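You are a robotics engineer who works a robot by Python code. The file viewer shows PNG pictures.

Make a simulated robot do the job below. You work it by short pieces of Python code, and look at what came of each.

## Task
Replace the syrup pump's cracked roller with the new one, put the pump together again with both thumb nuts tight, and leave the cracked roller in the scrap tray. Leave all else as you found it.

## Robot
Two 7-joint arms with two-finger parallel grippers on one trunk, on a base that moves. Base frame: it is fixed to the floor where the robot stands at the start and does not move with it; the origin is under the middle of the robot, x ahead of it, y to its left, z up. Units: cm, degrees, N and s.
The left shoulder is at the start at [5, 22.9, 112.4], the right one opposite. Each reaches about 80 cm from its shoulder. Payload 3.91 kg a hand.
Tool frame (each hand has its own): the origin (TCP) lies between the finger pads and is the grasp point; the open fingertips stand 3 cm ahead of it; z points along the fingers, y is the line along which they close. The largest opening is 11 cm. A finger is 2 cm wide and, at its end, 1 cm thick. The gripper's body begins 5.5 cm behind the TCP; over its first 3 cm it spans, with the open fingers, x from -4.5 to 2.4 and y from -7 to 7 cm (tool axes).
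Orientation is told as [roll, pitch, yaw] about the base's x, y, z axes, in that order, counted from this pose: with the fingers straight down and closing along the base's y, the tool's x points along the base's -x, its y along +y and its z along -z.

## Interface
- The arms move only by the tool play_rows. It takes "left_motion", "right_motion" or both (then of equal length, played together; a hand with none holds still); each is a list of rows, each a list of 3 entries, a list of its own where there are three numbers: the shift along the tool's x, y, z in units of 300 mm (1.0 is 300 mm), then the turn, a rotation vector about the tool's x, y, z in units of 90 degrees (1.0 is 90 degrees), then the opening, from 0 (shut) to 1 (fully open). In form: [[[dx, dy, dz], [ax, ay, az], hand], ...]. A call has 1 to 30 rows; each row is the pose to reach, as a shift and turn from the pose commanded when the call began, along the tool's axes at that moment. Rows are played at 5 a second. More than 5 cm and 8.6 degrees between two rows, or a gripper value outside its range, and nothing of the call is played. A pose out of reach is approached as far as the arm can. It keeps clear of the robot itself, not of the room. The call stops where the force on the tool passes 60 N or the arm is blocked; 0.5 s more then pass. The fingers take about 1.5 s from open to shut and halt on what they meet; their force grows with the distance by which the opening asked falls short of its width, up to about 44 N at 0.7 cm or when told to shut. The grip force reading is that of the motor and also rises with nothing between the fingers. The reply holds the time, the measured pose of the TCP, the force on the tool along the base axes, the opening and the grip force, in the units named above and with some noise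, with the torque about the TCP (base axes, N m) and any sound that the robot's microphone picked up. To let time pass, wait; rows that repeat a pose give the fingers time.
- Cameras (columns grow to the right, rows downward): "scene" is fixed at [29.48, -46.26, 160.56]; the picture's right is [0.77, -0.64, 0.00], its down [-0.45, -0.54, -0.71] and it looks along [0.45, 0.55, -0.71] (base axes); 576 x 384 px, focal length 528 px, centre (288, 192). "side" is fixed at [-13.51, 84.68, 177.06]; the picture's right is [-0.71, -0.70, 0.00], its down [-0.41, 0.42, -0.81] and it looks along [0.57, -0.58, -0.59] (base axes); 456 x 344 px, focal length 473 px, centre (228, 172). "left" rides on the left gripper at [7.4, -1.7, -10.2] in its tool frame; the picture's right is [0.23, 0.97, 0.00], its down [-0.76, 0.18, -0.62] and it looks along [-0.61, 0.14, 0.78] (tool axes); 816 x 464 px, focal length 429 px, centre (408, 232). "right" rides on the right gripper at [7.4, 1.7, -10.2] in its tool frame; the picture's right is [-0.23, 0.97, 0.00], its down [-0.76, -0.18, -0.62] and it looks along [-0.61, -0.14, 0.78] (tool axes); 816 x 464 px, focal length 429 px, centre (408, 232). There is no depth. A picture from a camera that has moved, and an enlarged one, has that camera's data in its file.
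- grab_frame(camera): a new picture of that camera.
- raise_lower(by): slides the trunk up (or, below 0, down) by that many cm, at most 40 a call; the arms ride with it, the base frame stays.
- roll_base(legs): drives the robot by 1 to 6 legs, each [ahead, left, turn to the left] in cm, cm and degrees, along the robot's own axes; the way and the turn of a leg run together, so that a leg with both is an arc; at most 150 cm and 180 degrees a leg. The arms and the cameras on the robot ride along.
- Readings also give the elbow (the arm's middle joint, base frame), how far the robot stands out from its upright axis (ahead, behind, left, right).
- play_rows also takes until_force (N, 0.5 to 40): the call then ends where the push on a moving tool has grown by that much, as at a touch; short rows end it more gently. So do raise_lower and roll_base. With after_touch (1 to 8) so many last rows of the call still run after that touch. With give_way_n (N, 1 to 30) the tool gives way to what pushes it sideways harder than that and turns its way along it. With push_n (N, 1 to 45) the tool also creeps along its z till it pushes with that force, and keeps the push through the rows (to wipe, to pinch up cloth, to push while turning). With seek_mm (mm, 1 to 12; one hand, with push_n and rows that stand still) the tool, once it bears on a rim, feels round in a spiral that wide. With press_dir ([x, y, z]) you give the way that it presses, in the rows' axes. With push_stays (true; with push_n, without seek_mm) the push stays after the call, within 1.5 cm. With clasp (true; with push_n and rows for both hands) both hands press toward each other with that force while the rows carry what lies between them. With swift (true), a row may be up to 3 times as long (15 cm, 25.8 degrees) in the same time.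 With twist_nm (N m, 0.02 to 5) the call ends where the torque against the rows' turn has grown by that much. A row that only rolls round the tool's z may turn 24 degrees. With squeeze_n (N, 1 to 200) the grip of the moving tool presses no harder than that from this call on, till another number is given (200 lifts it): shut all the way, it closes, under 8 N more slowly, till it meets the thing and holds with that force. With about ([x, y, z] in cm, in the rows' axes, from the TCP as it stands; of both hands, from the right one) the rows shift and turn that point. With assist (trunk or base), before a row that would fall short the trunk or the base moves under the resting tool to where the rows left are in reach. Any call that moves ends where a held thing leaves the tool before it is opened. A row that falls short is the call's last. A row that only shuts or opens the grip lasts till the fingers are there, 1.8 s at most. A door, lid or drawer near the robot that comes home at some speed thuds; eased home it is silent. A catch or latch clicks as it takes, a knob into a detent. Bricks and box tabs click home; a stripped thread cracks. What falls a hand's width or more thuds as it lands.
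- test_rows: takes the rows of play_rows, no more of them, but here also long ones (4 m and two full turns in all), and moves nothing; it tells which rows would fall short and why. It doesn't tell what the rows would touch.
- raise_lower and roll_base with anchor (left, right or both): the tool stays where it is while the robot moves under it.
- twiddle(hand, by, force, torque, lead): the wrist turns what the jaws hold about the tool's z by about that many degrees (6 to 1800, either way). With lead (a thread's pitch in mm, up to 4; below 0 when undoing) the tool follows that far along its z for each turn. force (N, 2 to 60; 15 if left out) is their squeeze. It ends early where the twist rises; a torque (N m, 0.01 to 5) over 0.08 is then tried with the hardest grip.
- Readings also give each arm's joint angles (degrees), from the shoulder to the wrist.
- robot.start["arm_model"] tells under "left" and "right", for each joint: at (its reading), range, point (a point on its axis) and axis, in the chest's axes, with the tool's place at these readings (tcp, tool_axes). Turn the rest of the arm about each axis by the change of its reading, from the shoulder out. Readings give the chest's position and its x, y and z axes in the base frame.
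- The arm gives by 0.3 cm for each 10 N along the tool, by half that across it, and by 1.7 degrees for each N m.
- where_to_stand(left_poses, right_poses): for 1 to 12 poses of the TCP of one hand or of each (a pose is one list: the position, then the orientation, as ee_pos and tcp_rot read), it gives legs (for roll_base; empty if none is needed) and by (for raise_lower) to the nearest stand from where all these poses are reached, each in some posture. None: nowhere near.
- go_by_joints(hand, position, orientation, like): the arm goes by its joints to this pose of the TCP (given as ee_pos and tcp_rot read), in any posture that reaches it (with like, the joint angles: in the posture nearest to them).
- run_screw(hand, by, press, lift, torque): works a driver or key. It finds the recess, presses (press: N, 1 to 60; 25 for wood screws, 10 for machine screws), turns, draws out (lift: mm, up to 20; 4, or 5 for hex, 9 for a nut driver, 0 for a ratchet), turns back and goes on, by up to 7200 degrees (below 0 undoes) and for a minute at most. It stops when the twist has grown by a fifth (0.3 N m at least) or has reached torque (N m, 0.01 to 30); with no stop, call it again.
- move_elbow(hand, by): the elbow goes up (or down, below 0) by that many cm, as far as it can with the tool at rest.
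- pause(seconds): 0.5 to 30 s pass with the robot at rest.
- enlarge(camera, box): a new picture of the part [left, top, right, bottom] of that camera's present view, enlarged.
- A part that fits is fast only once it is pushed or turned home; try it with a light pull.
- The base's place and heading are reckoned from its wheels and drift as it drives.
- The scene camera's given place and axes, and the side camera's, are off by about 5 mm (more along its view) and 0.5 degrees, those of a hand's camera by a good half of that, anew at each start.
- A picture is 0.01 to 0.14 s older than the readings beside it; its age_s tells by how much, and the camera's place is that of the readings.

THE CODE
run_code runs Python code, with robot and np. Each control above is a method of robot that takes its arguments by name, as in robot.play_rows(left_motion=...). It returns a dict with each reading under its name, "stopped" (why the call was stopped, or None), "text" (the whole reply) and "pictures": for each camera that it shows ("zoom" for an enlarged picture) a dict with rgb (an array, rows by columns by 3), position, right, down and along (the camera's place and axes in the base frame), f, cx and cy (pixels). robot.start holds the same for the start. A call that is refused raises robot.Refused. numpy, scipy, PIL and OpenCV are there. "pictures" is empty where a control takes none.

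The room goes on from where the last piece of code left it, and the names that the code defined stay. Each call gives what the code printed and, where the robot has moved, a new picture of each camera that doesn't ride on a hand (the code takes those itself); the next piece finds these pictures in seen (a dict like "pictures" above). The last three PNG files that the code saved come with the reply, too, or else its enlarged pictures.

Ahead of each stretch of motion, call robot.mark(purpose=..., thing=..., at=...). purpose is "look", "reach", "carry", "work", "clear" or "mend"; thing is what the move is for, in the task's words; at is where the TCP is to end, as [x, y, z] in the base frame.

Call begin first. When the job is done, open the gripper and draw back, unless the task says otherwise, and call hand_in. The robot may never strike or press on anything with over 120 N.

Request:
begin()

```text
The code runs in /workdir/runs/start0.
t: 0.0
left_ee_pos: [33.46, 11.05, 114.82]
left_tcp_rot: [0.0, 0.0, 0.0]
left_force: [-0.2, 0.1, -0.2]
left_ft_torque: [0.03, 0.01, 0.02]
left_grip_width: 11.01
left_grip_force: 0.0
left_joint angles: [115.7, 35.2, -76.9, 111.8, 121.0, -106.5, 83.7]
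left_elbow: [28.81, 39.09, 124.36]
right_ee_pos: [31.82, -15.18, 107.41]
right_tcp_rot: [-0.1, 0.1, -0.1]
right_force: [0.5, -0.2, 0.4]
right_ft_torque: [-0.03, 0.01, 0.05]
right_grip_width: 11.03
right_grip_force: 0.0
right_joint angles: [115.8, 47.3, -87.8, 126.2, -63.3, 96.4, -99.2]
right_elbow: [25.36, -44.46, 122.51]
trunk travel left (down, up): [-34.4, 15.9]
robot x, y, heading: [-0.24, -0.34, 0.1]
stands out: [38.0, 29.5, 45.5, 50.3]
chest position: [-0.0, -0.06, 112.52]
chest axes: [[1.0, 0.0, 0.0], [0.0, 1.0, 0.0], [0.0, 0.0, 1.0]]
at 0 s; pictures: scene, side
```

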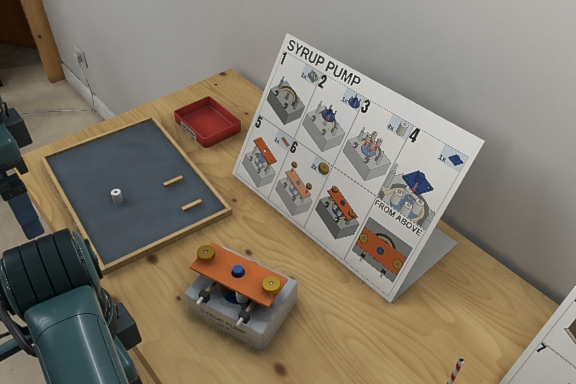

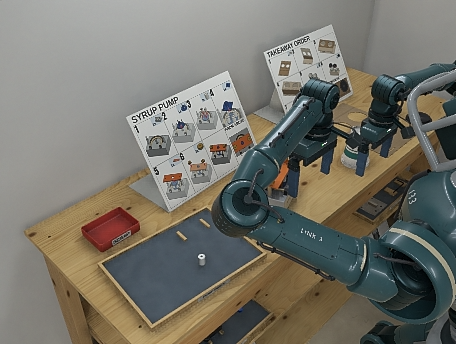

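```python
from PIL import Image
def save(p,name):
    Image.fromarray(np.asarray(p['rgb']).astype(np.uint8)).save(name)
r=robot.enlarge(camera='scene',box=[230,25,390,185]); save(r['pictures']['zoom'],'a.png'); print(r['pictures']['zoom']['rgb'].shape)
r=robot.enlarge(camera='scene',box=[330,100,490,260]); save(r['pictures']['zoom'],'b.png')
r=robot.enlarge(camera='scene',box=[175,230,310,360]); save(r['pictures']['zoom'],'c.png')
print(r['text'])
print(robot.start['arm_model'])
```

```text
(384, 576, 3)
2.95 times; it has an f, cx and cy of its own
{'left': {'at': [115.65, 35.21, -76.9, 111.82, 121.05, -106.45, 83.73], 'range': [[-66.0, 170.0], [-23.0, 147.0], [-147.0, 147.0], [2.0, 144.0], [-164.0, 164.0], [-115.0, 115.0], [-172.0, 172.0]], 'point': [[5.0, 16.46, 0.0], [5.0, 22.9, 0.0], [11.85, 28.26, 3.29], [28.65, 39.18, 11.86], [31.33, 30.51, 15.57], [33.48, 11.07, 21.37], [33.48, 11.07, 15.87]], 'axis': [[0.0, -1.0, 0.0], [-0.4329, 0.0, 0.9014], [-0.7365, -0.5766, -0.3537], [0.5394, -0.1851, -0.8214], [-0.1052, 0.9531, -0.2839], [-0.994, -0.1098, -0.0001], [-0.0002, 0.0007, 1.0]], 'slides': [False, False, False, False, False, False, False], 'tcp': [33.48, 11.06, 2.37], 'tool_axes': [[-1.0, -0.0007, -0.0002], [-0.0007, 1.0, -0.0007], [0.0002, -0.0007, -1.0]]}, 'right': {'at': [115.77, 47.27, -87.77, 126.15, -63.25, 96.41, -99.23], 'range': [[-66.0, 170.0], [-23.0, 147.0], [-147.0, 147.0], [2.0, 144.0], [-164.0, 164.0], [-115.0, 115.0], [-172.0, 172.0]], 'point': [[5.0, -16.46, 0.0], [5.0, -22.9, 0.0], [10.68, -29.73, 2.74], [25.23, -44.31, 9.86], [28.51, -35.28, 11.82], [31.76, -15.28, 14.11], [31.76, -15.27, 8.61]], 'axis': [[0.0, -1.0, 0.0], [0.4348, 0.0, -0.9005], [0.6111, -0.7345, 0.2951], [-0.4602, -0.0264, 0.8874], [0.1595, 0.9808, 0.1119], [-0.987, 0.1605, 0.0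], [0.0, 0.0002, -1.0]], 'slides': [False, False, False, False, False, False, False], 'tcp': [31.76, -15.27, -4.89], 'tool_axes': [[-1.0, 0.0001, 0.0], [0.0001, 1.0, 0.0002], [0.0, 0.0002, -1.0]]}}
at 0 s; pictures: a.png, b.png, c.png
```

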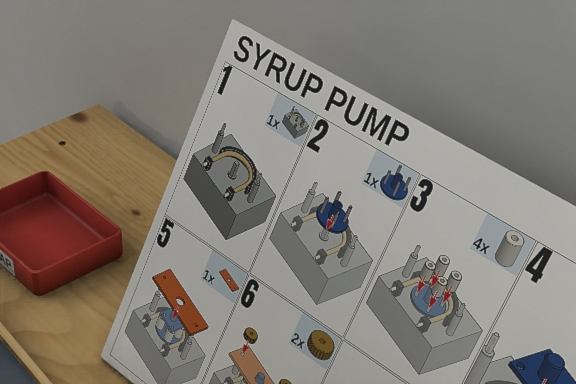

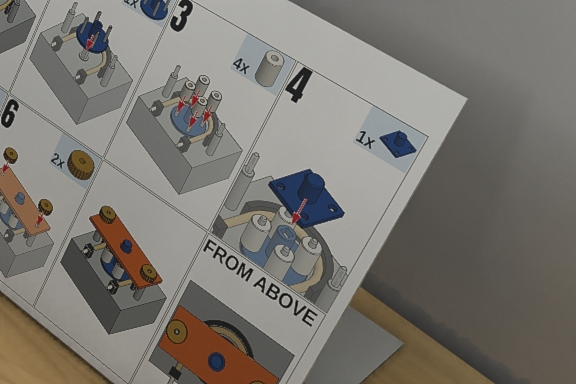

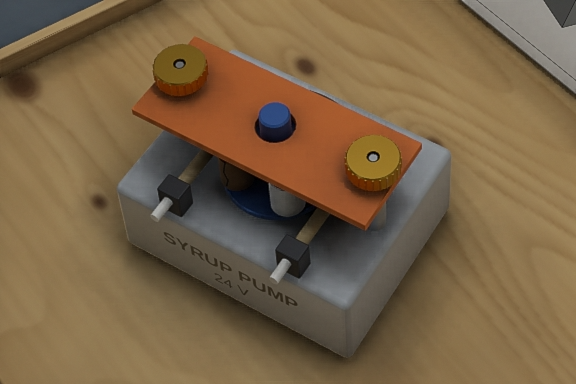

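```python
def zoom(cam,box,name=None):
    r=robot.enlarge(camera=cam,box=box); p=r['pictures']['zoom']
    if name: save(p,name)
    return p
def tile(ps,name,cols=2):
    ims=[np.asarray(p['rgb']).astype(np.uint8) for p in ps]
    h=max(i.shape[0] for i in ims); w=max(i.shape[1] for i in ims)
    rows=(len(ims)+cols-1)//cols
    out=np.zeros((rows*h,cols*w,3),np.uint8)
    for k,i in enumerate(ims):
        out[(k//cols)*h:(k//cols)*h+i.shape[0],(k%cols)*w:(k%cols)*w+i.shape[1]]=i
    Image.fromarray(out).save(name)
tile([zoom('scene',b) for b in ([250,60,346,124],[290,85,386,160],[330,115,426,190],[365,145,470,225])],'a.png')
tile([zoom('scene',b) for b in ([220,125,316,195],[255,150,351,220],[295,175,391,245],[345,215,441,290])],'b.png')
tile([zoom('scene',b) for b in ([175,240,271,304],[210,260,306,324],[70,160,166,224],[140,160,236,224])],'c.png')
for c in ['left','right']:
    pass
```

```text
at 0 s; pictures: a.png, b.png, c.png
```

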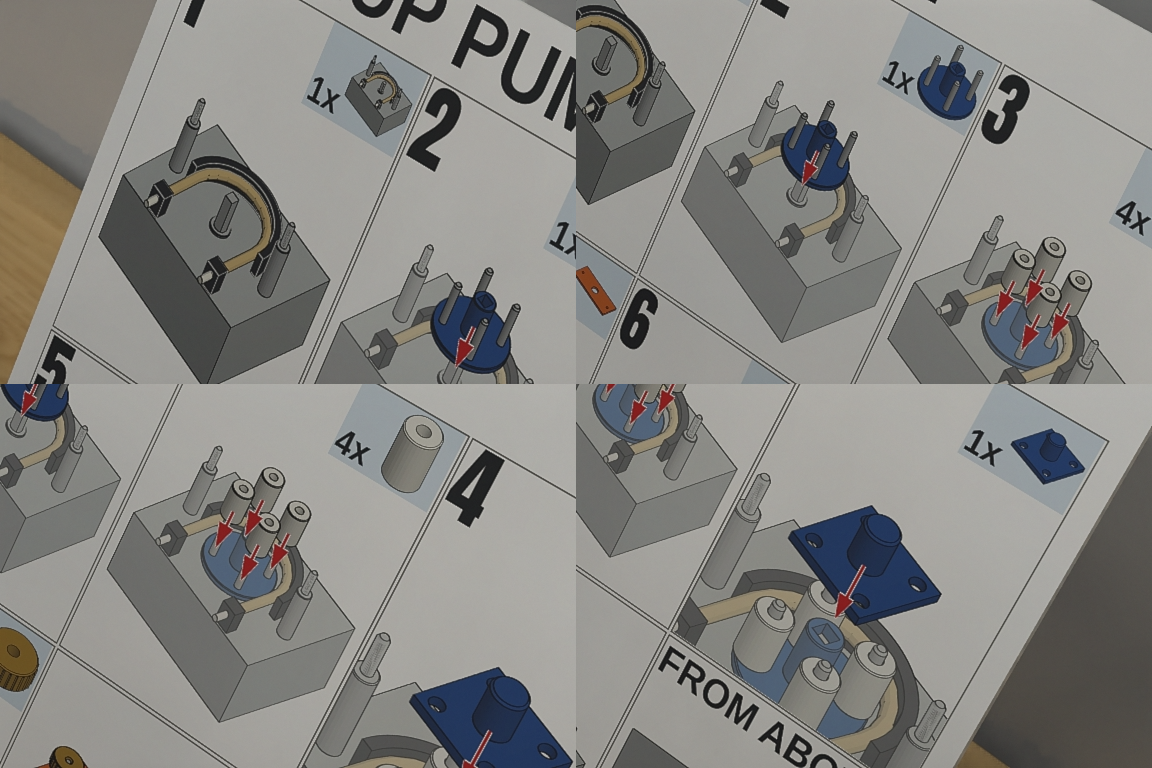

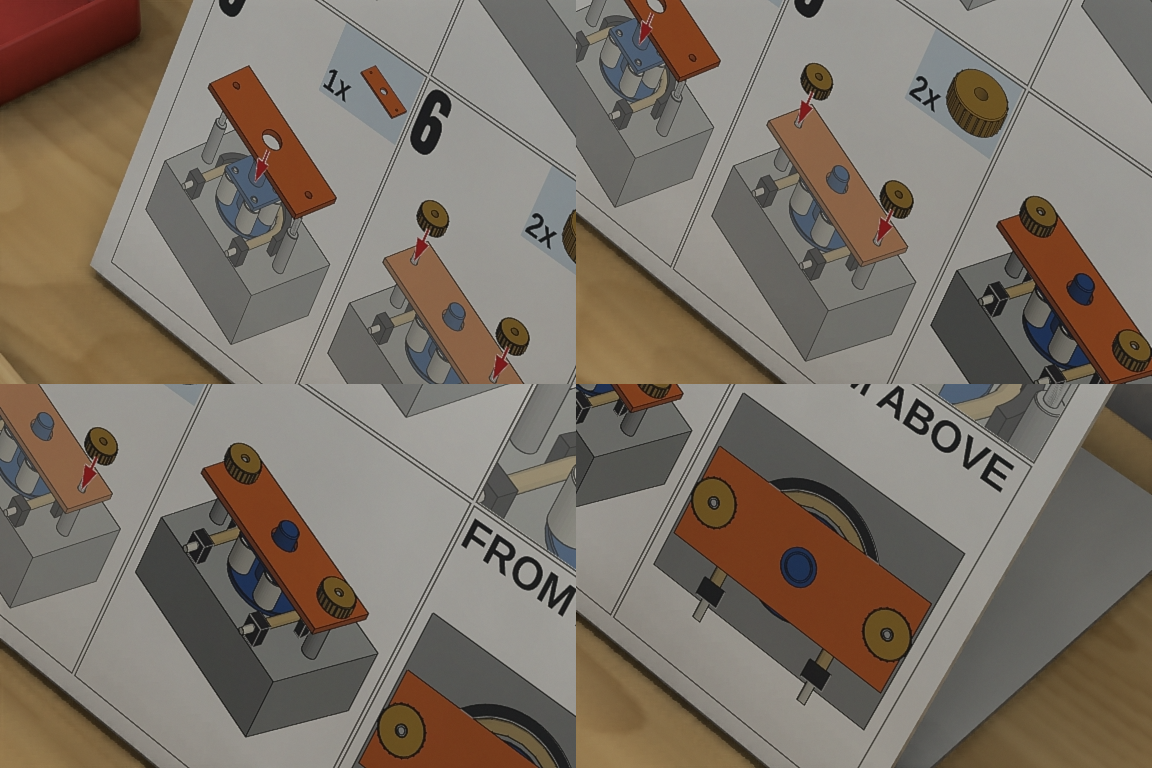

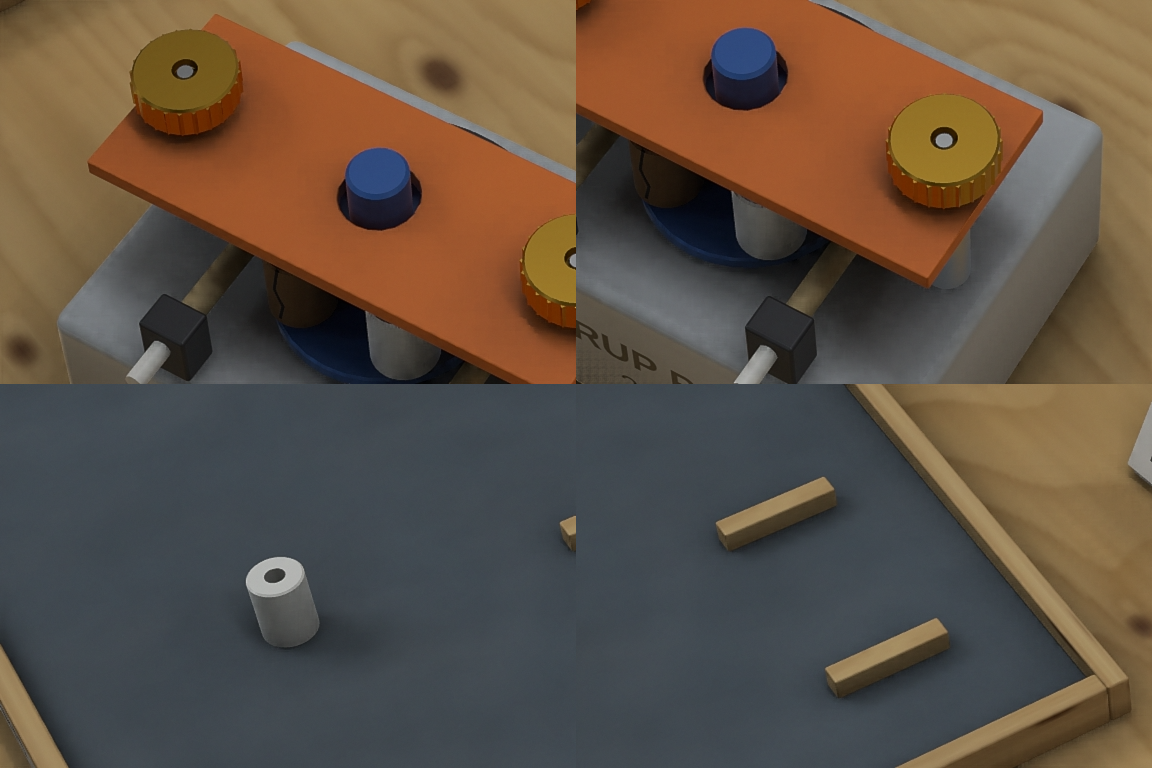

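```python
L0=robot.grab_frame(camera='left')['pictures']['left']; R0=robot.grab_frame(camera='right')['pictures']['right']
save(L0,'a.png'); save(R0,'b.png')
for p in (L0,R0): print({k:v for k,v in p.items() if k!='rgb'})
S0=robot.grab_frame(camera='scene')['pictures']['scene']; D0=robot.grab_frame(camera='side')['pictures']['side']
for p in (S0,D0): print({k:v for k,v in p.items() if k!='rgb'})
dz=[zoom('side',b) for b in ([165,210,241,275],[70,195,150,260],[250,150,326,210],[90,200,280,335])]
tile(dz,'c.png')
for p in dz: print({k:v for k,v in p.items() if k!='rgb'}, p['rgb'].shape)
```

```text
{'position': array([ 26.26,   9.23, 124.92]), 'right': array([-2.289e-01,  9.735e-01, -6.000e-04]), 'down': array([0.7618, 0.1795, 0.6225]), 'along': array([ 0.6061,  0.1419, -0.7826]), 'f': 428.9, 'cx': 408.0, 'cy': 232.0, 'age_s': 0.088}
{'position': array([ 24.54, -13.53, 117.67]), 'right': array([ 2.275e-01,  9.737e-01, -9.000e-04]), 'down': array([ 0.7622, -0.1776,  0.6225]), 'along': array([ 0.606 , -0.1423, -0.7826]), 'f': 428.9, 'cx': 408.0, 'cy': 232.0, 'age_s': 0.106}
{'position': array([ 29.48, -46.26, 160.56]), 'right': array([ 0.7712, -0.6366,  0.    ]), 'down': array([-0.4498, -0.5449, -0.7077]), 'along': array([ 0.4505,  0.5457, -0.7065]), 'f': 527.5, 'cx': 288.0, 'cy': 192.0, 'age_s': 0.115}
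{'position': array([-13.51,  84.68, 177.06]), 'right': array([-0.7106, -0.7036,  0.    ]), 'down': array([-0.4126,  0.4167, -0.81  ]), 'along': array([ 0.5699, -0.5755, -0.5864]), 'f': 472.6, 'cx': 228.0, 'cy': 172.0, 'age_s': 0.092}
{'position': array([-13.51,  84.68, 177.06]), 'right': array([-0.7106, -0.7036,  0.    ]), 'down': array([-0.4126,  0.4167, -0.81  ]), 'along': array([ 0.5699, -0.5755, -0.5864]), 'f': 2501.0, 'cx': 360.3, 'cy': -201.1, 'age_s': 0.092} (344, 456, 3)
{'position': array([-13.51,  84.68, 177.06]), 'right': array([-0.7106, -0.7036,  0.    ]), 'down': array([-0.4126,  0.4167, -0.81  ]), 'along': array([ 0.5699, -0.5755, -0.5864]), 'f': 2501.0, 'cx': 852.5, 'cy': -121.7, 'age_s': 0.092} (344, 456, 3)
{'position': array([-13.51,  84.68, 177.06]), 'right': array([-0.7106, -0.7036,  0.    ]), 'down': array([-0.4126,  0.4167, -0.81  ]), 'along': array([ 0.5699, -0.5755, -0.5864]), 'f': 2709.4, 'cx': -116.0, 'cy': 126.1, 'age_s': 0.092} (344, 456, 3)
{'position': array([-13.51,  84.68, 177.06]), 'right': array([-0.7106, -0.7036,  0.    ]), 'down': array([-0.4126,  0.4167, -0.81  ]), 'along': array([ 0.5699, -0.5755, -0.5864]), 'f': 1134.2, 'cx': 331.2, 'cy': -57.2, 'age_s': 0.092} (344, 456, 3)
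at 0 s; pictures: a.png, b.png, c.png
```

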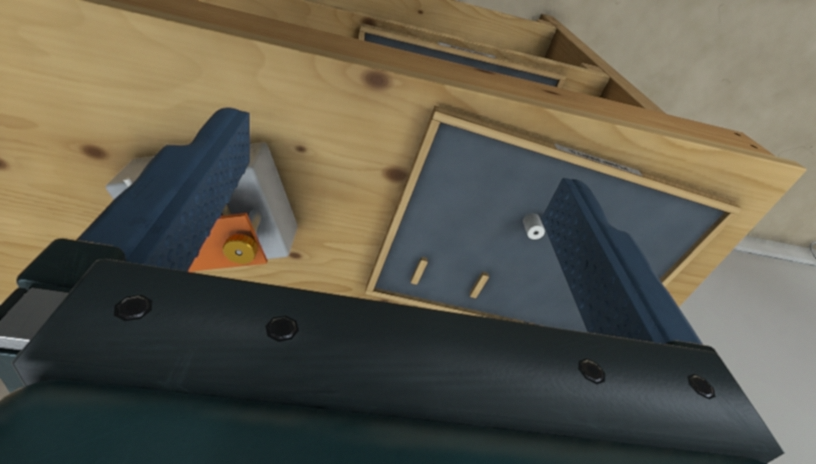

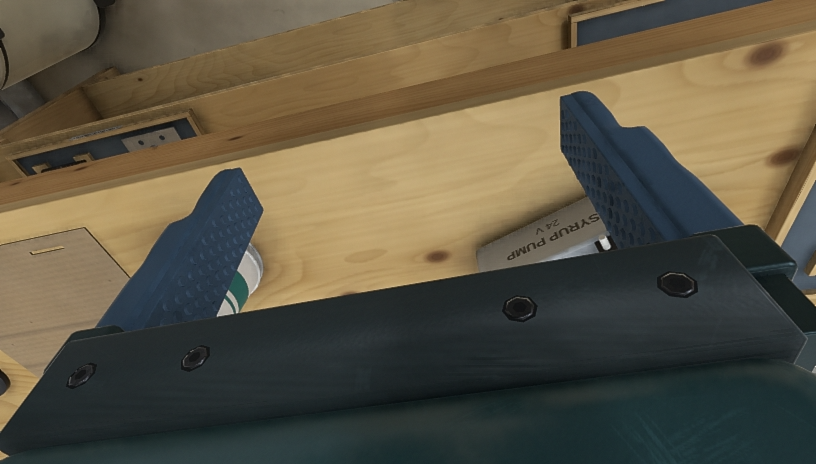

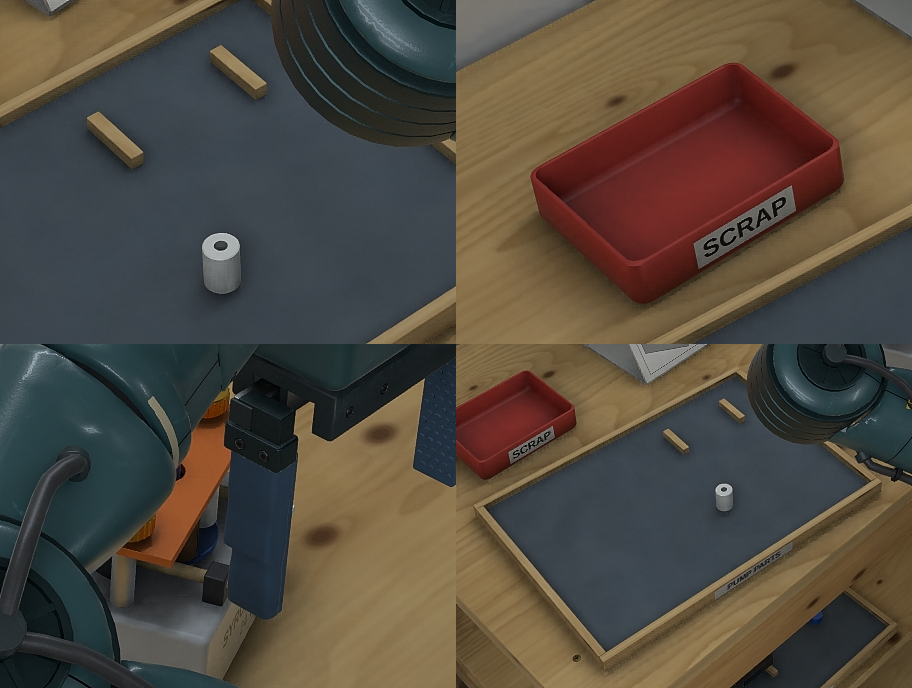

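```python
def ray(p,u,v):
    d=np.array(p['along'])+np.array(p['right'])*(u-p['cx'])/p['f']+np.array(p['down'])*(v-p['cy'])/p['f']
    return np.array(p['position'],float),d/np.linalg.norm(d)
def tri(*rs):
    A=np.zeros((3,3));b=np.zeros(3)
    for o,d in rs:
        M=np.eye(3)-np.outer(d,d);A+=M;b+=M@o
    x=np.linalg.solve(A,b)
    return x.round(2),[round(float(np.linalg.norm(np.cross(x-o,d))),2) for o,d in rs]
def onz(p,u,v,z):
    o,d=ray(p,u,v); return (o+d*(z-o[2])/d[2]).round(2)
def proj(p,X):
    d=np.array(X,float)-p['position']; z=d@p['along']
    return np.array([p['cx']+p['f']*(d@p['right'])/z,p['cy']+p['f']*(d@p['down'])/z]).round(1)
sz=[zoom('scene',b) for b in ([175,240,271,304],[210,260,306,324],[70,160,166,224],[140,160,236,224])]
print('roller top',tri(ray(sz[2],275,192),ray(dz[0],221,245),ray(L0,536,232)))
print('roller top',tri(ray(sz[2],275,192),ray(dz[0],221,245)))
print('nutL',tri(ray(sz[0],185,70),ray(L0,239,252)))
print('mat corner far right',tri(ray(sz[3],1128-576,680-384),ray(L0,367,291)))
lz=[zoom('left',b) for b in ([180,190,316,290],[480,190,600,270],[390,240,510,320],[200,120,336,220])]
tile(lz,'a.png')
for p in lz: print(p['f'],p['cx'],p['cy'],p['rgb'].shape)
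s2=[zoom('scene',b) for b in ([160,90,256,154],[175,285,271,355],[20,100,250,280],[225,260,321,355])]
tile(s2,'b.png')
```

```text
roller top (array([50.13, 29.18, 89.71]), [0.72, 0.49, 0.59])
roller top (array([49.88, 29.56, 89.8 ]), [0.49, 0.49])
nutL (array([52.19,  0.7 , 97.69]), [0.41, 0.41])
mat corner far right (array([64.77, 13.03, 88.1 ]), [0.17, 0.17])
1990.2 1150.4 194.9 (464, 816, 3)
2487.7 -357.6 243.6 (464, 816, 3)
2487.7 164.4 -46.4 (464, 816, 3)
1990.2 1057.6 519.7 (464, 816, 3)
at 0 s; pictures: a.png, b.png
```

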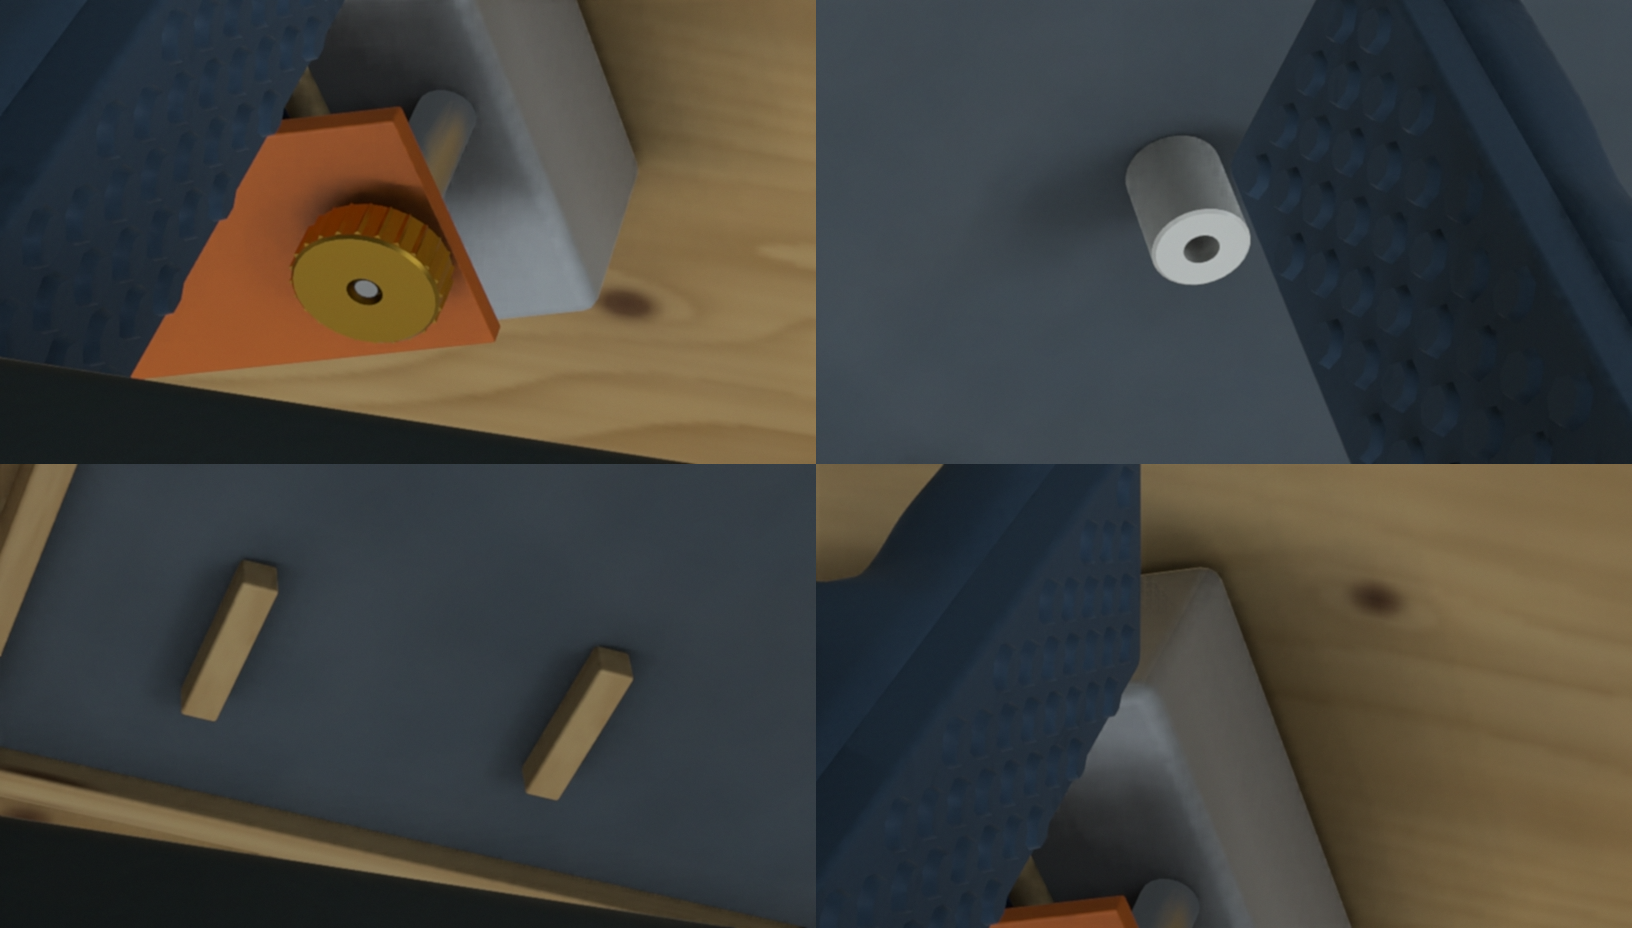

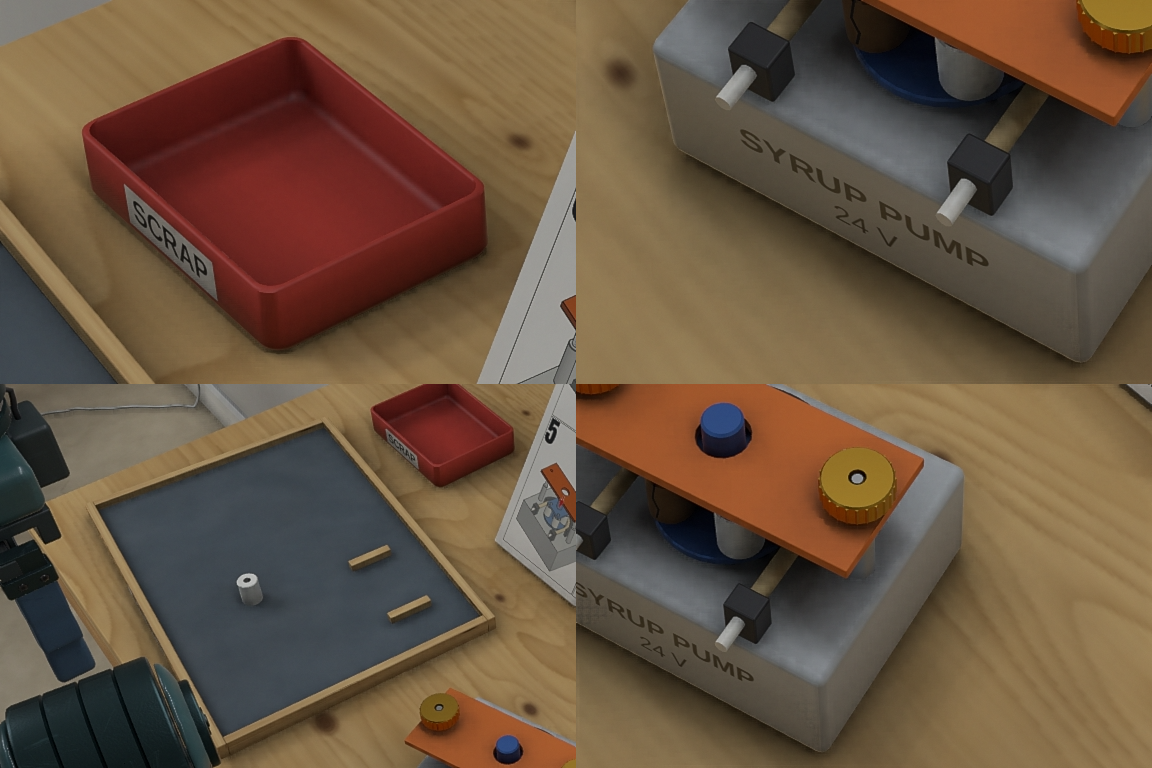

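```python
from scipy.spatial.transform import Rotation as Rot
from scipy.optimize import least_squares
obs=[ # name, cam, pic, u, v
('roller','scene',sz[2],275,192),('roller','side',dz[0],221,245),('roller','left',lz[1],385,248),
('nutL','scene',sz[0],185,69),('nutL','left',lz[0],364,291),
('A_nl','scene',sz[3],141,140),('A_fl','scene',sz[3],251,93),('A_fr','scene',sz[3],259,105),('A_nr','scene',sz[3],151,154),
('B_nl','scene',sz[3],250,286),('B_fl','scene',sz[3],362,234),('B_fr','scene',sz[3],371,247),('B_nr','scene',sz[3],261,300),
('A_fl','side',dz[0],87,118),('A_fr','side',dz[0],100,112),('A_nr','side',dz[0],143,151),('A_nl','side',dz[0],130,158),
('B_fl','side',dz[0],210,50),('B_fr','side',dz[0],222,45),('B_nr','side',dz[0],267,83),('B_nl','side',dz[0],255,89),
('B_nr','left',lz[2],243,116),('B_nl','left',lz[2],279,123),('B_fl','left',lz[2],215,256),('B_fr','left',lz[2],181,249),
('A_nr','left',lz[2],601,208),('A_nl','left',lz[2],633,214),('A_fl','left',lz[2],557,336),('A_fr','left',lz[2],527,329),
('k1','left',lz[3],561,135),('k1','scene',s2[1],44,73),('k2','left',lz[0],628,303),('k2','scene',sz[0],440,74),
('P_nl','scene',sz[0],89,163),('P_nl','left',lz[0],396,121),('P_nl','side',dz[2],166,559-344),('P_fl','scene',sz[0],216,15),('P_fl','left',lz[0],496,341),
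('k3','right',R0,437,257),('k3','left',L0,94,152),('k3','side',dz[2],321,537-344),('k4','right',R0,766,55),('k4','left',L0,376,79),
('k5','scene',s2[0],520,141),('k5','side',dz[1],615-456,101),
('T_nr','scene',s2[0],270,290),('T_nr','side',dz[1],838-456,141),('T_nl','scene',s2[0],84,130),('T_nl','side',dz[1],636-456,265),
('T_fl','scene',s2[0],292,38),('T_fl','side',dz[1],531-456,175),('T_fr','scene',s2[0],483,187),('T_fr','side',dz[1],734-456,63),
]
def bundle(obs):
    names=sorted(set(o[0] for o in obs)); cams=['scene','side','left','right']
    X0=np.array([tri(*[ray(o[2],o[3],o[4]) for o in obs if o[0]==n])[0] for n in names])
    def corr(p,c):
        R=Rot.from_rotvec(np.radians(c[3:])).as_matrix(); q=dict(p); q['position']=p['position']+c[:3]
        for k in('right','down','along'): q[k]=R@p[k]
        return q
    def res(x):
        C=x[:24].reshape(4,6); X=x[24:].reshape(-1,3); r=[]
        for n,c,p,u,v in obs:
            q=corr(p,C[cams.index(c)]); d=X[names.index(n)]-q['position']; z=d@q['along']
            r+=[(q['cx']+q['f']*(d@q['right'])/z-u)/1.5,(q['cy']+q['f']*(d@q['down'])/z-v)/1.5]
        for i in range(4):
            s=1 if i<2 else .55
            r+=list(C[i,:3]/(0.4*s))+list(C[i,3:]/(0.35*s))
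        return np.array(r)
    s=least_squares(res,np.r_[np.zeros(24),X0.ravel()],loss='soft_l1')
    C=s.x[:24].reshape(4,6); X=s.x[24:].reshape(-1,3)
    r=res(s.x)
    for i,o in enumerate(obs):
        if abs(r[2*i:2*i+2]).max()>2: print('bad',o[0],o[1],r[2*i:2*i+2].round(1))
    return dict(zip(cams,C)),dict(zip(names,X)),corr
C,X,corr=bundle(obs)
for k in C: print(k,C[k].round(2))
for k in X: print(k,X[k].round(2))
sc=lambda p:corr(p,C['scene'])
zn=X['nutL'][2]; zp=(X['P_nl'][2]+X['P_fl'][2])/2
print('nutR',onz(sc(sz[1]),944-576,138,zn))
print('P_nr',onz(sc(sz[1]),929-576,277,zp),'P_fr',onz(sc(sz[1]),1042-576,111,zp))
print('hole',onz(sc(sz[1]),745-576,74,zp))
print('nut dia',np.linalg.norm(onz(sc(sz[1]),886-576,140,zn)-onz(sc(sz[1]),1002-576,140,zn)))
print('roller dia',np.linalg.norm(onz(sc(sz[2]),246,194,X['roller'][2])-onz(sc(sz[2]),305,190,X['roller'][2])))
print('table edge',onz(corr(L0,C['left']),400,78,X['k1'][2]),onz(corr(L0,C['left']),780,188,X['k1'][2]))
print('card corners',onz(sc(S0),234,174,X['k1'][2]),onz(sc(S0),390,303,X['k1'][2]),tri(ray(sc(S0),288,34),ray(corr(D0,C['side']),126,117)),tri(ray(sc(S0),484,141),ray(corr(D0,C['side']),228,70)))
```

```text
scene [ 1.18  0.07 -0.2  -0.32 -0.12 -0.07]
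side [-0.12  0.08 -0.1   0.12  0.04  0.08]
left [-0.32  0.01  0.07  0.07  0.06 -0.09]
right [ 0.11 -0.05  0.02 -0.01 -0.04 -0.06]
A_fl [63.89 27.08 87.01]
A_fr [63.76 26.33 87.08]
A_nl [59.92 27.43 87.02]
A_nr [59.85 26.67 87.07]
B_fl [63.14 19.07 87.06]
B_fr [63.01 18.3  87.14]
B_nl [59.17 19.45 86.97]
B_nr [59.1  18.67 87.01]
P_fl [55.58  2.58 95.27]
P_nl [50.42  0.61 95.23]
T_fl [82.56 45.2  88.24]
T_fr [82.64 32.62 88.33]
T_nl [73.07 45.03 88.31]
T_nr [73.23 32.51 88.42]
k1 [48.45  3.32 85.48]
k2 [63.23  3.76 85.45]
k3 [ 53.66 -17.41  85.18]
k4 [39.68  9.49 85.42]
k5 [87.72 37.42 85.33]
nutL [53.39  0.46 96.75]
roller [50.95 29.33 88.73]
nutR [ 57.54 -10.43  96.75]
P_nr [ 55.41 -12.5   95.25] P_fr [ 60.56 -10.5   95.25]
hole [55.5  -4.88 95.25]
nut dia 2.7989283663573783
roller dia 1.8443969204051454
table edge [39.13 11.59 85.48] [41.36 54.46 85.48]
card corners [73.2  22.16 85.48] [ 75.03 -19.72  85.48] (array([ 88.08,  22.77, 111.81]), [0.06, 0.06]) (array([ 89.71, -19.21, 112.18]), [0.0, 0.0])
at 0 s; pictures: none, as the robot has not moved
```

```python
LP=[[53.4,0.5,98.5,0,0,21],[55.5,-4.9,96,0,0,21],[55.5,-4.9,104,0,0,21],[61.5,22.9,89.5,0,0,-5],[51,29.3,90,0,0,0]]
for lp,rp in [(LP,[[57.5,-10.4,98.5,0,0,21]]),(LP+[[57.5,-10.4,98.5,0,0,0]],None),(LP+[[76,38,90,0,-30,10]],[[57.5,-10.4,98.5,0,0,21]]),(LP+[[77,38,90,0,0,0]],[[57.5,-10.4,98.5,0,0,21]])]:
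    try:
        r=robot.where_to_stand(left_poses=lp,right_poses=rp) if rp else robot.where_to_stand(left_poses=lp)
        print(r['text'])
    except Exception as e: print(e)
tile([zoom('side',b) for b in ([300,200,456,344],[300,80,456,220])],'a.png')
tile([zoom('right',b) for b in ([0,0,300,170],[500,60,720,260],[120,150,340,330])]+[zoom('left',[500,150,720,350])],'b.png')
```

```text
legs: [[7.5, -7.5, 0.0]]
by: 0.0
legs: [[7.5, -7.5, 0.0], [0.0, 0.0, -15.0]]
by: 0.0
legs: [[7.5, 0.0, 0.0]]
by: 0.0
legs: [[7.5, 7.5, 0.0], [0.0, 0.0, -30.0]]
by: 0.0
at 0 s; pictures: scene, side, a.png, b.png
```

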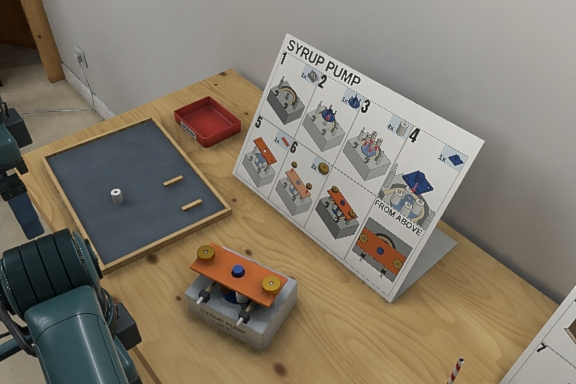

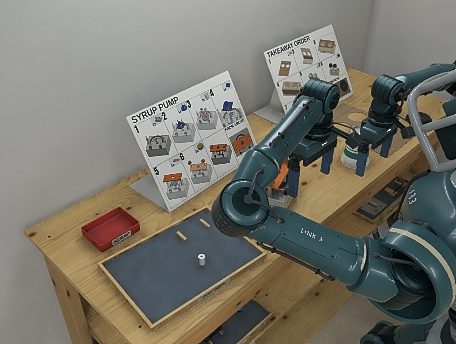

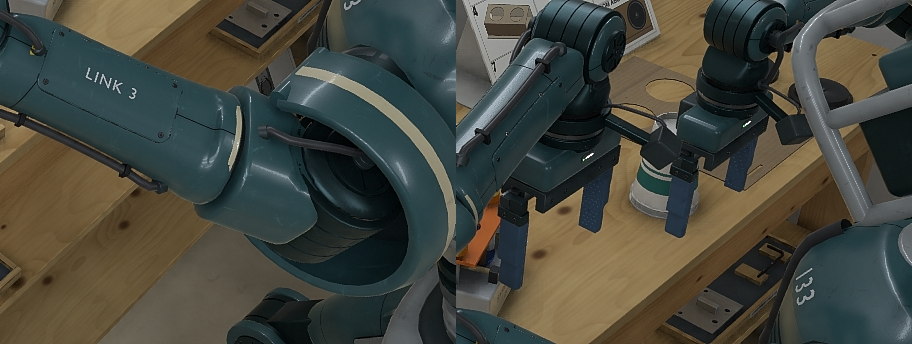

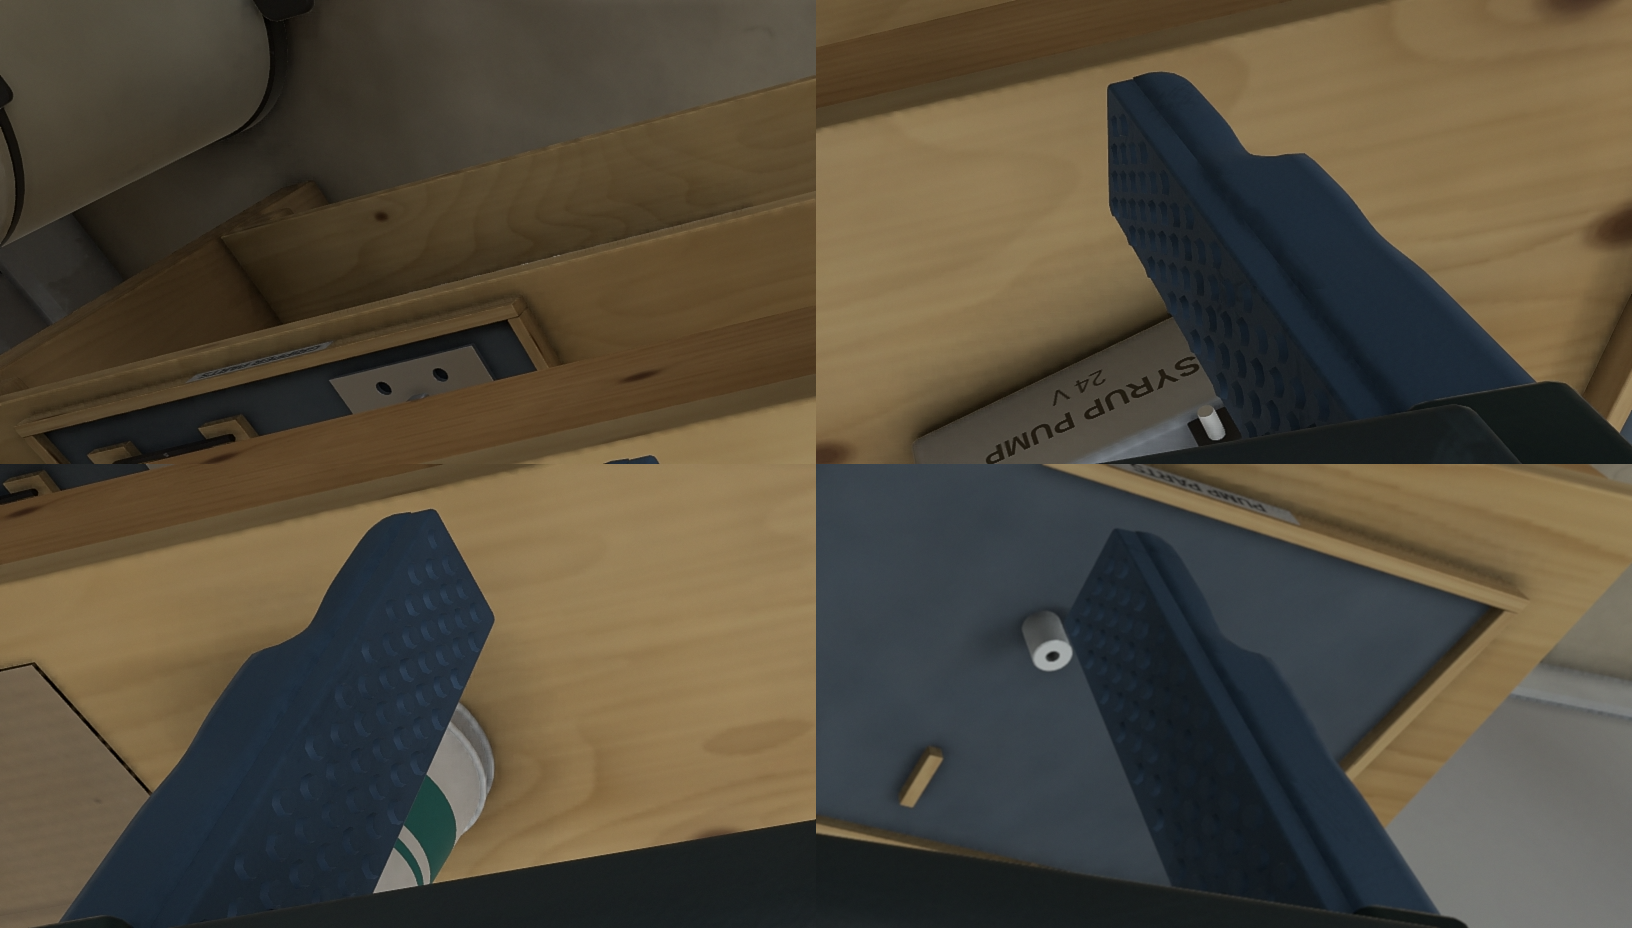

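```python
robot.mark(purpose='reach',thing='right thumb nut',at=[57.5,-10.4,98.6])
r=robot.roll_base(legs=[[7.5,0,0]])
print(r['text']); print(r.keys())
g=robot.grab_frame(camera='right'); print(g.keys()); print(g['text'])
R1=g['pictures']['right']; L1=robot.grab_frame(camera='left')['pictures']['left']
save(L1,'a.png'); save(R1,'b.png')
for i in range(4):
    p=robot.grab_frame(camera='right')['pictures']['right']; print(p['position'],p['along'])
```

```text
t: 1.3
left_ee_pos: [41.08, 11.11, 114.69]
left_tcp_rot: [0.0, 0.0, 0.0]
left_force: [0.3, -0.5, 0.8]
left_ft_torque: [-0.01, 0.01, -0.02]
left_grip_width: 11.01
left_grip_force: 0.1
left_joint angles: [115.7, 35.2, -76.9, 111.8, 121.0, -106.5, 83.7]
left_elbow: [36.35, 39.31, 124.22]
right_ee_pos: [39.32, -15.18, 107.38]
right_tcp_rot: [-0.1, 0.1, -0.1]
right_force: [-0.1, 0.0, -0.2]
right_ft_torque: [0.0, -0.02, 0.01]
right_grip_width: 11.03
right_grip_force: 0.1
right_joint angles: [115.8, 47.3, -87.8, 126.2, -63.3, 96.4, -99.2]
right_elbow: [32.49, -44.66, 122.21]
trunk travel left (down, up): [-34.4, 15.9]
robot x, y, heading: [7.42, 0.08, 0.3]
stands out: [38.0, 29.5, 45.5, 50.3]
chest position: [7.6, 0.05, 112.49]
chest axes: [[1.0, -0.0002, -0.0004], [0.0002, 1.0, 0.0], [0.0004, 0.0, 1.0]]
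dict_keys(['stopped', 'text', 't', 'left_ee_pos', 'left_tcp_rot', 'left_force', 'left_ft_torque', 'left_grip_width', 'left_grip_force', 'left_joint angles', 'left_elbow', 'right_ee_pos', 'right_tcp_rot', 'right_force', 'right_ft_torque', 'right_grip_width', 'right_grip_force', 'right_joint angles', 'right_elbow', 'trunk travel left (down, up)', 'robot x, y, heading', 'stands out', 'chest position', 'chest axes', 'pictures'])
dict_keys(['stopped', 'text', 'taken', 'pictures'])
taken
[ 32.03 -13.51 117.73] [ 0.6059 -0.1413 -0.7829]
[ 32.03 -13.51 117.73] [ 0.6059 -0.1413 -0.7829]
[ 32.03 -13.51 117.73] [ 0.6059 -0.1413 -0.7829]
[ 32.03 -13.51 117.73] [ 0.6059 -0.1413 -0.7829]
at 1 s; pictures: scene, side, a.png, b.png
```

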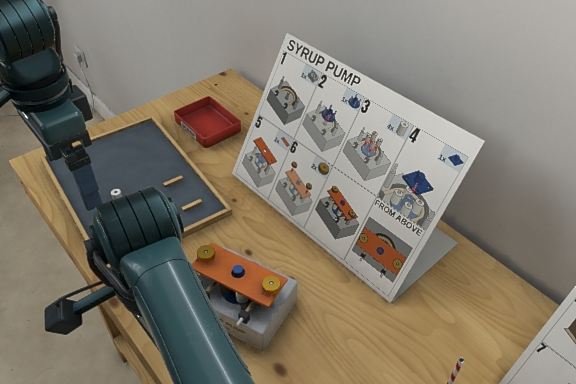

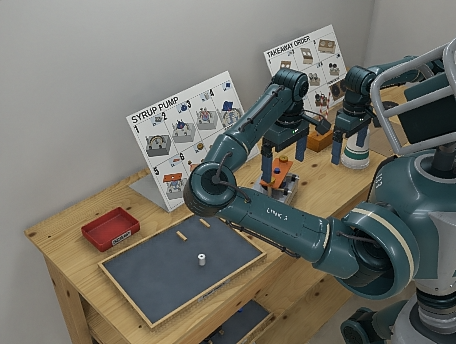

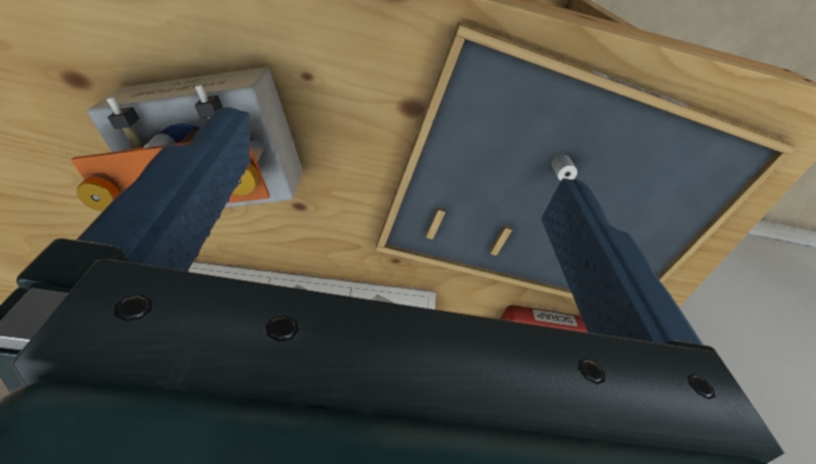

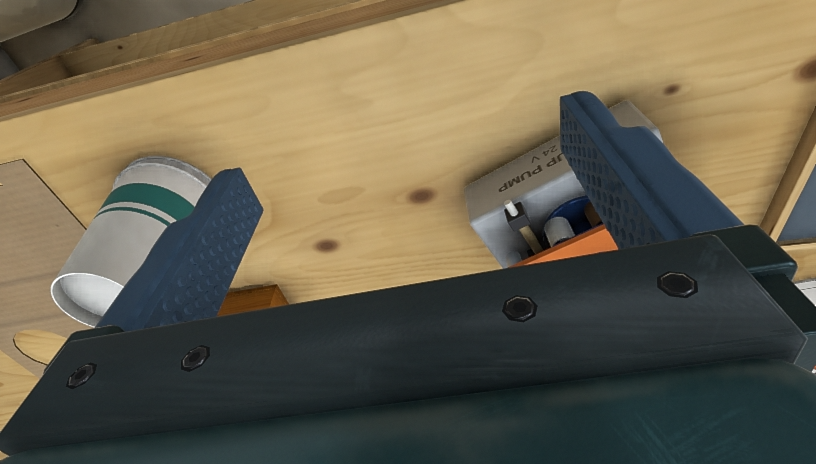

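```python
from scipy.spatial.transform import Slerp
from scipy.interpolate import PchipInterpolator
RT0=np.diag([-1.,1,-1])
def Rm(rpy): return Rot.from_euler('xyz',rpy,degrees=True).as_matrix()@RT0
def rpy(R): return Rot.from_matrix(R@RT0).as_euler('xyz',degrees=True)
last=r
cmd={h:dict(p=np.array(r[h+'_ee_pos'],float),R=Rm(r[h+'_tcp_rot']),g=1.0) for h in('left','right')}
def show(r,hands=('left','right')):
    print('t',r['t'],'stopped:',r['stopped'])
    for h in hands:
        print(h,r[h+'_ee_pos'],r[h+'_tcp_rot'],'F',r[h+'_force'],'T',r[h+'_ft_torque'],'w',r[h+'_grip_width'],'gf',r[h+'_grip_force'],'q',r[h+'_joint angles'])
    std=set(['stopped','text','t','trunk travel left (down, up)','robot x, y, heading','stands out','chest position','chest axes','pictures']+[h+'_'+k for h in('left','right') for k in('ee_pos','tcp_rot','force','ft_torque','grip_width','grip_force','joint angles','elbow')])
    for k in r:
        if k not in std: print('  ',k,':',r[k])
def sync(h,r=None):
    r=r or last
    cmd[h]['p']=np.array(r[h+'_ee_pos'],float); cmd[h]['R']=Rm(r[h+'_tcp_rot'])
def torows(h,poses):
    c=cmd[h]; rows=[]
    for p,R,g in poses:
        rows.append([list(map(float,c['R'].T@(p-c['p'])/30)),list(map(float,Rot.from_matrix(c['R'].T@R).as_rotvec(degrees=True)/90)),float(np.clip(g,0,1))])
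    return rows
def plan(h,wps,step=3.5,astep=7.0,n=None,ease=True):
    # wps: (pos, rpy or None, opening cm or None)
    c=cmd[h]; P=[c['p']];V=[np.zeros(3)];G=[c['g']]
    for p,o,g in wps:
        P.append(P[-1] if p is None else np.array(p,float))
        V.append(V[-1] if o is None else Rot.from_matrix(c['R'].T@Rm(o)).as_rotvec(degrees=True))
        G.append(G[-1] if g is None else g/11.)
    P=np.array(P);V=np.array(V);G=np.array(G)
    d=np.maximum(np.maximum(np.linalg.norm(np.diff(P,axis=0),axis=1)/step,np.linalg.norm(np.diff(V,axis=0),axis=1)/astep),1e-3)
    s=np.r_[0,np.cumsum(d)]; f=PchipInterpolator(s,np.c_[P,V,G])
    N=n or int(min(30,max(2,np.ceil(s[-1]*(1.3 if ease else 1)))))
    t=np.arange(1,N+1)/N
    if ease: t=0.45*t+0.55*(1-np.cos(np.pi*t))/2
    Y=f(t*s[-1])
    return [(y[:3],c['R']@Rot.from_rotvec(y[3:6],degrees=True).as_matrix(),y[6]) for y in Y]
def play(plans,quiet=False,**kw):
    global last
    a={h+'_motion':torows(h,ps) for h,ps in plans.items()}
    r=robot.play_rows(**a,**kw); last=r
    for h,ps in plans.items():
        cmd[h]=dict(p=ps[-1][0].copy(),R=ps[-1][1].copy(),g=ps[-1][2])
        if r['stopped'] or 'push_n' in kw or 'give_way_n' in kw: sync(h,r)
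    if not quiet: show(r,plans.keys())
    return r
def go(h,wps,step=3.5,astep=7.0,n=None,ease=True,hold=0,**kw):
    ps=plan(h,wps,step,astep,n,ease); ps+= [ps[-1]]*hold
    return play({h:ps},**kw)
def test(h,wps,**kw):
    print(robot.test_rows(**{h+'_motion':torows(h,plan(h,wps,**kw))})['text'])
def grip(h,w,**kw):
    c=cmd[h]; return play({h:[(c['p'],c['R'],w/11.)]},**kw)
def grab(c,name=None):
    p=robot.grab_frame(camera=c)['pictures'][c]
    if name: save(p,name)
    return p
def zat(cam,Xp,z=6,name=None,cc=None):
    p=grab(cam); 
    if cam in('scene','side'): p=corr(p,C[cam])
    u,v=proj(p,Xp); H,W=p['rgb'].shape[:2]; w=W/z/2;h=H/z/2
    u=min(max(u,w),W-w); v=min(max(v,h),H-h)
    return zoom(cam,[int(round(u-w)),int(round(v-h)),int(round(u+w)),int(round(v+h))],name)
test('right',[([57.5,-10.4,102],[0,0,21],5)])
test('right',[([57.5,-10.4,98.5],[0,0,21],5)])
test('left',[([53.4,.5,98.5],[0,0,21],5)])
test('left',[([55.5,-4.9,96],[0,0,21],5)])
test('left',[([77,38,91],[0,-30,10],5)])
l1=[zoom('left',b) for b in ([50,140,186,217],[200,140,336,217],[500,130,636,207],[405,195,541,272])]
tile(l1,'a.png')
d1=[zat('side',[55.5,-4.9,95])]; r1=[zoom('right',[450,170,640,280])]
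tile(d1+r1,'b.png')
```

```text
every row is in reach
every row is in reach
every row is in reach
every row is in reach
every row is in reach
at 1 s; pictures: scene, side, a.png, b.png
```

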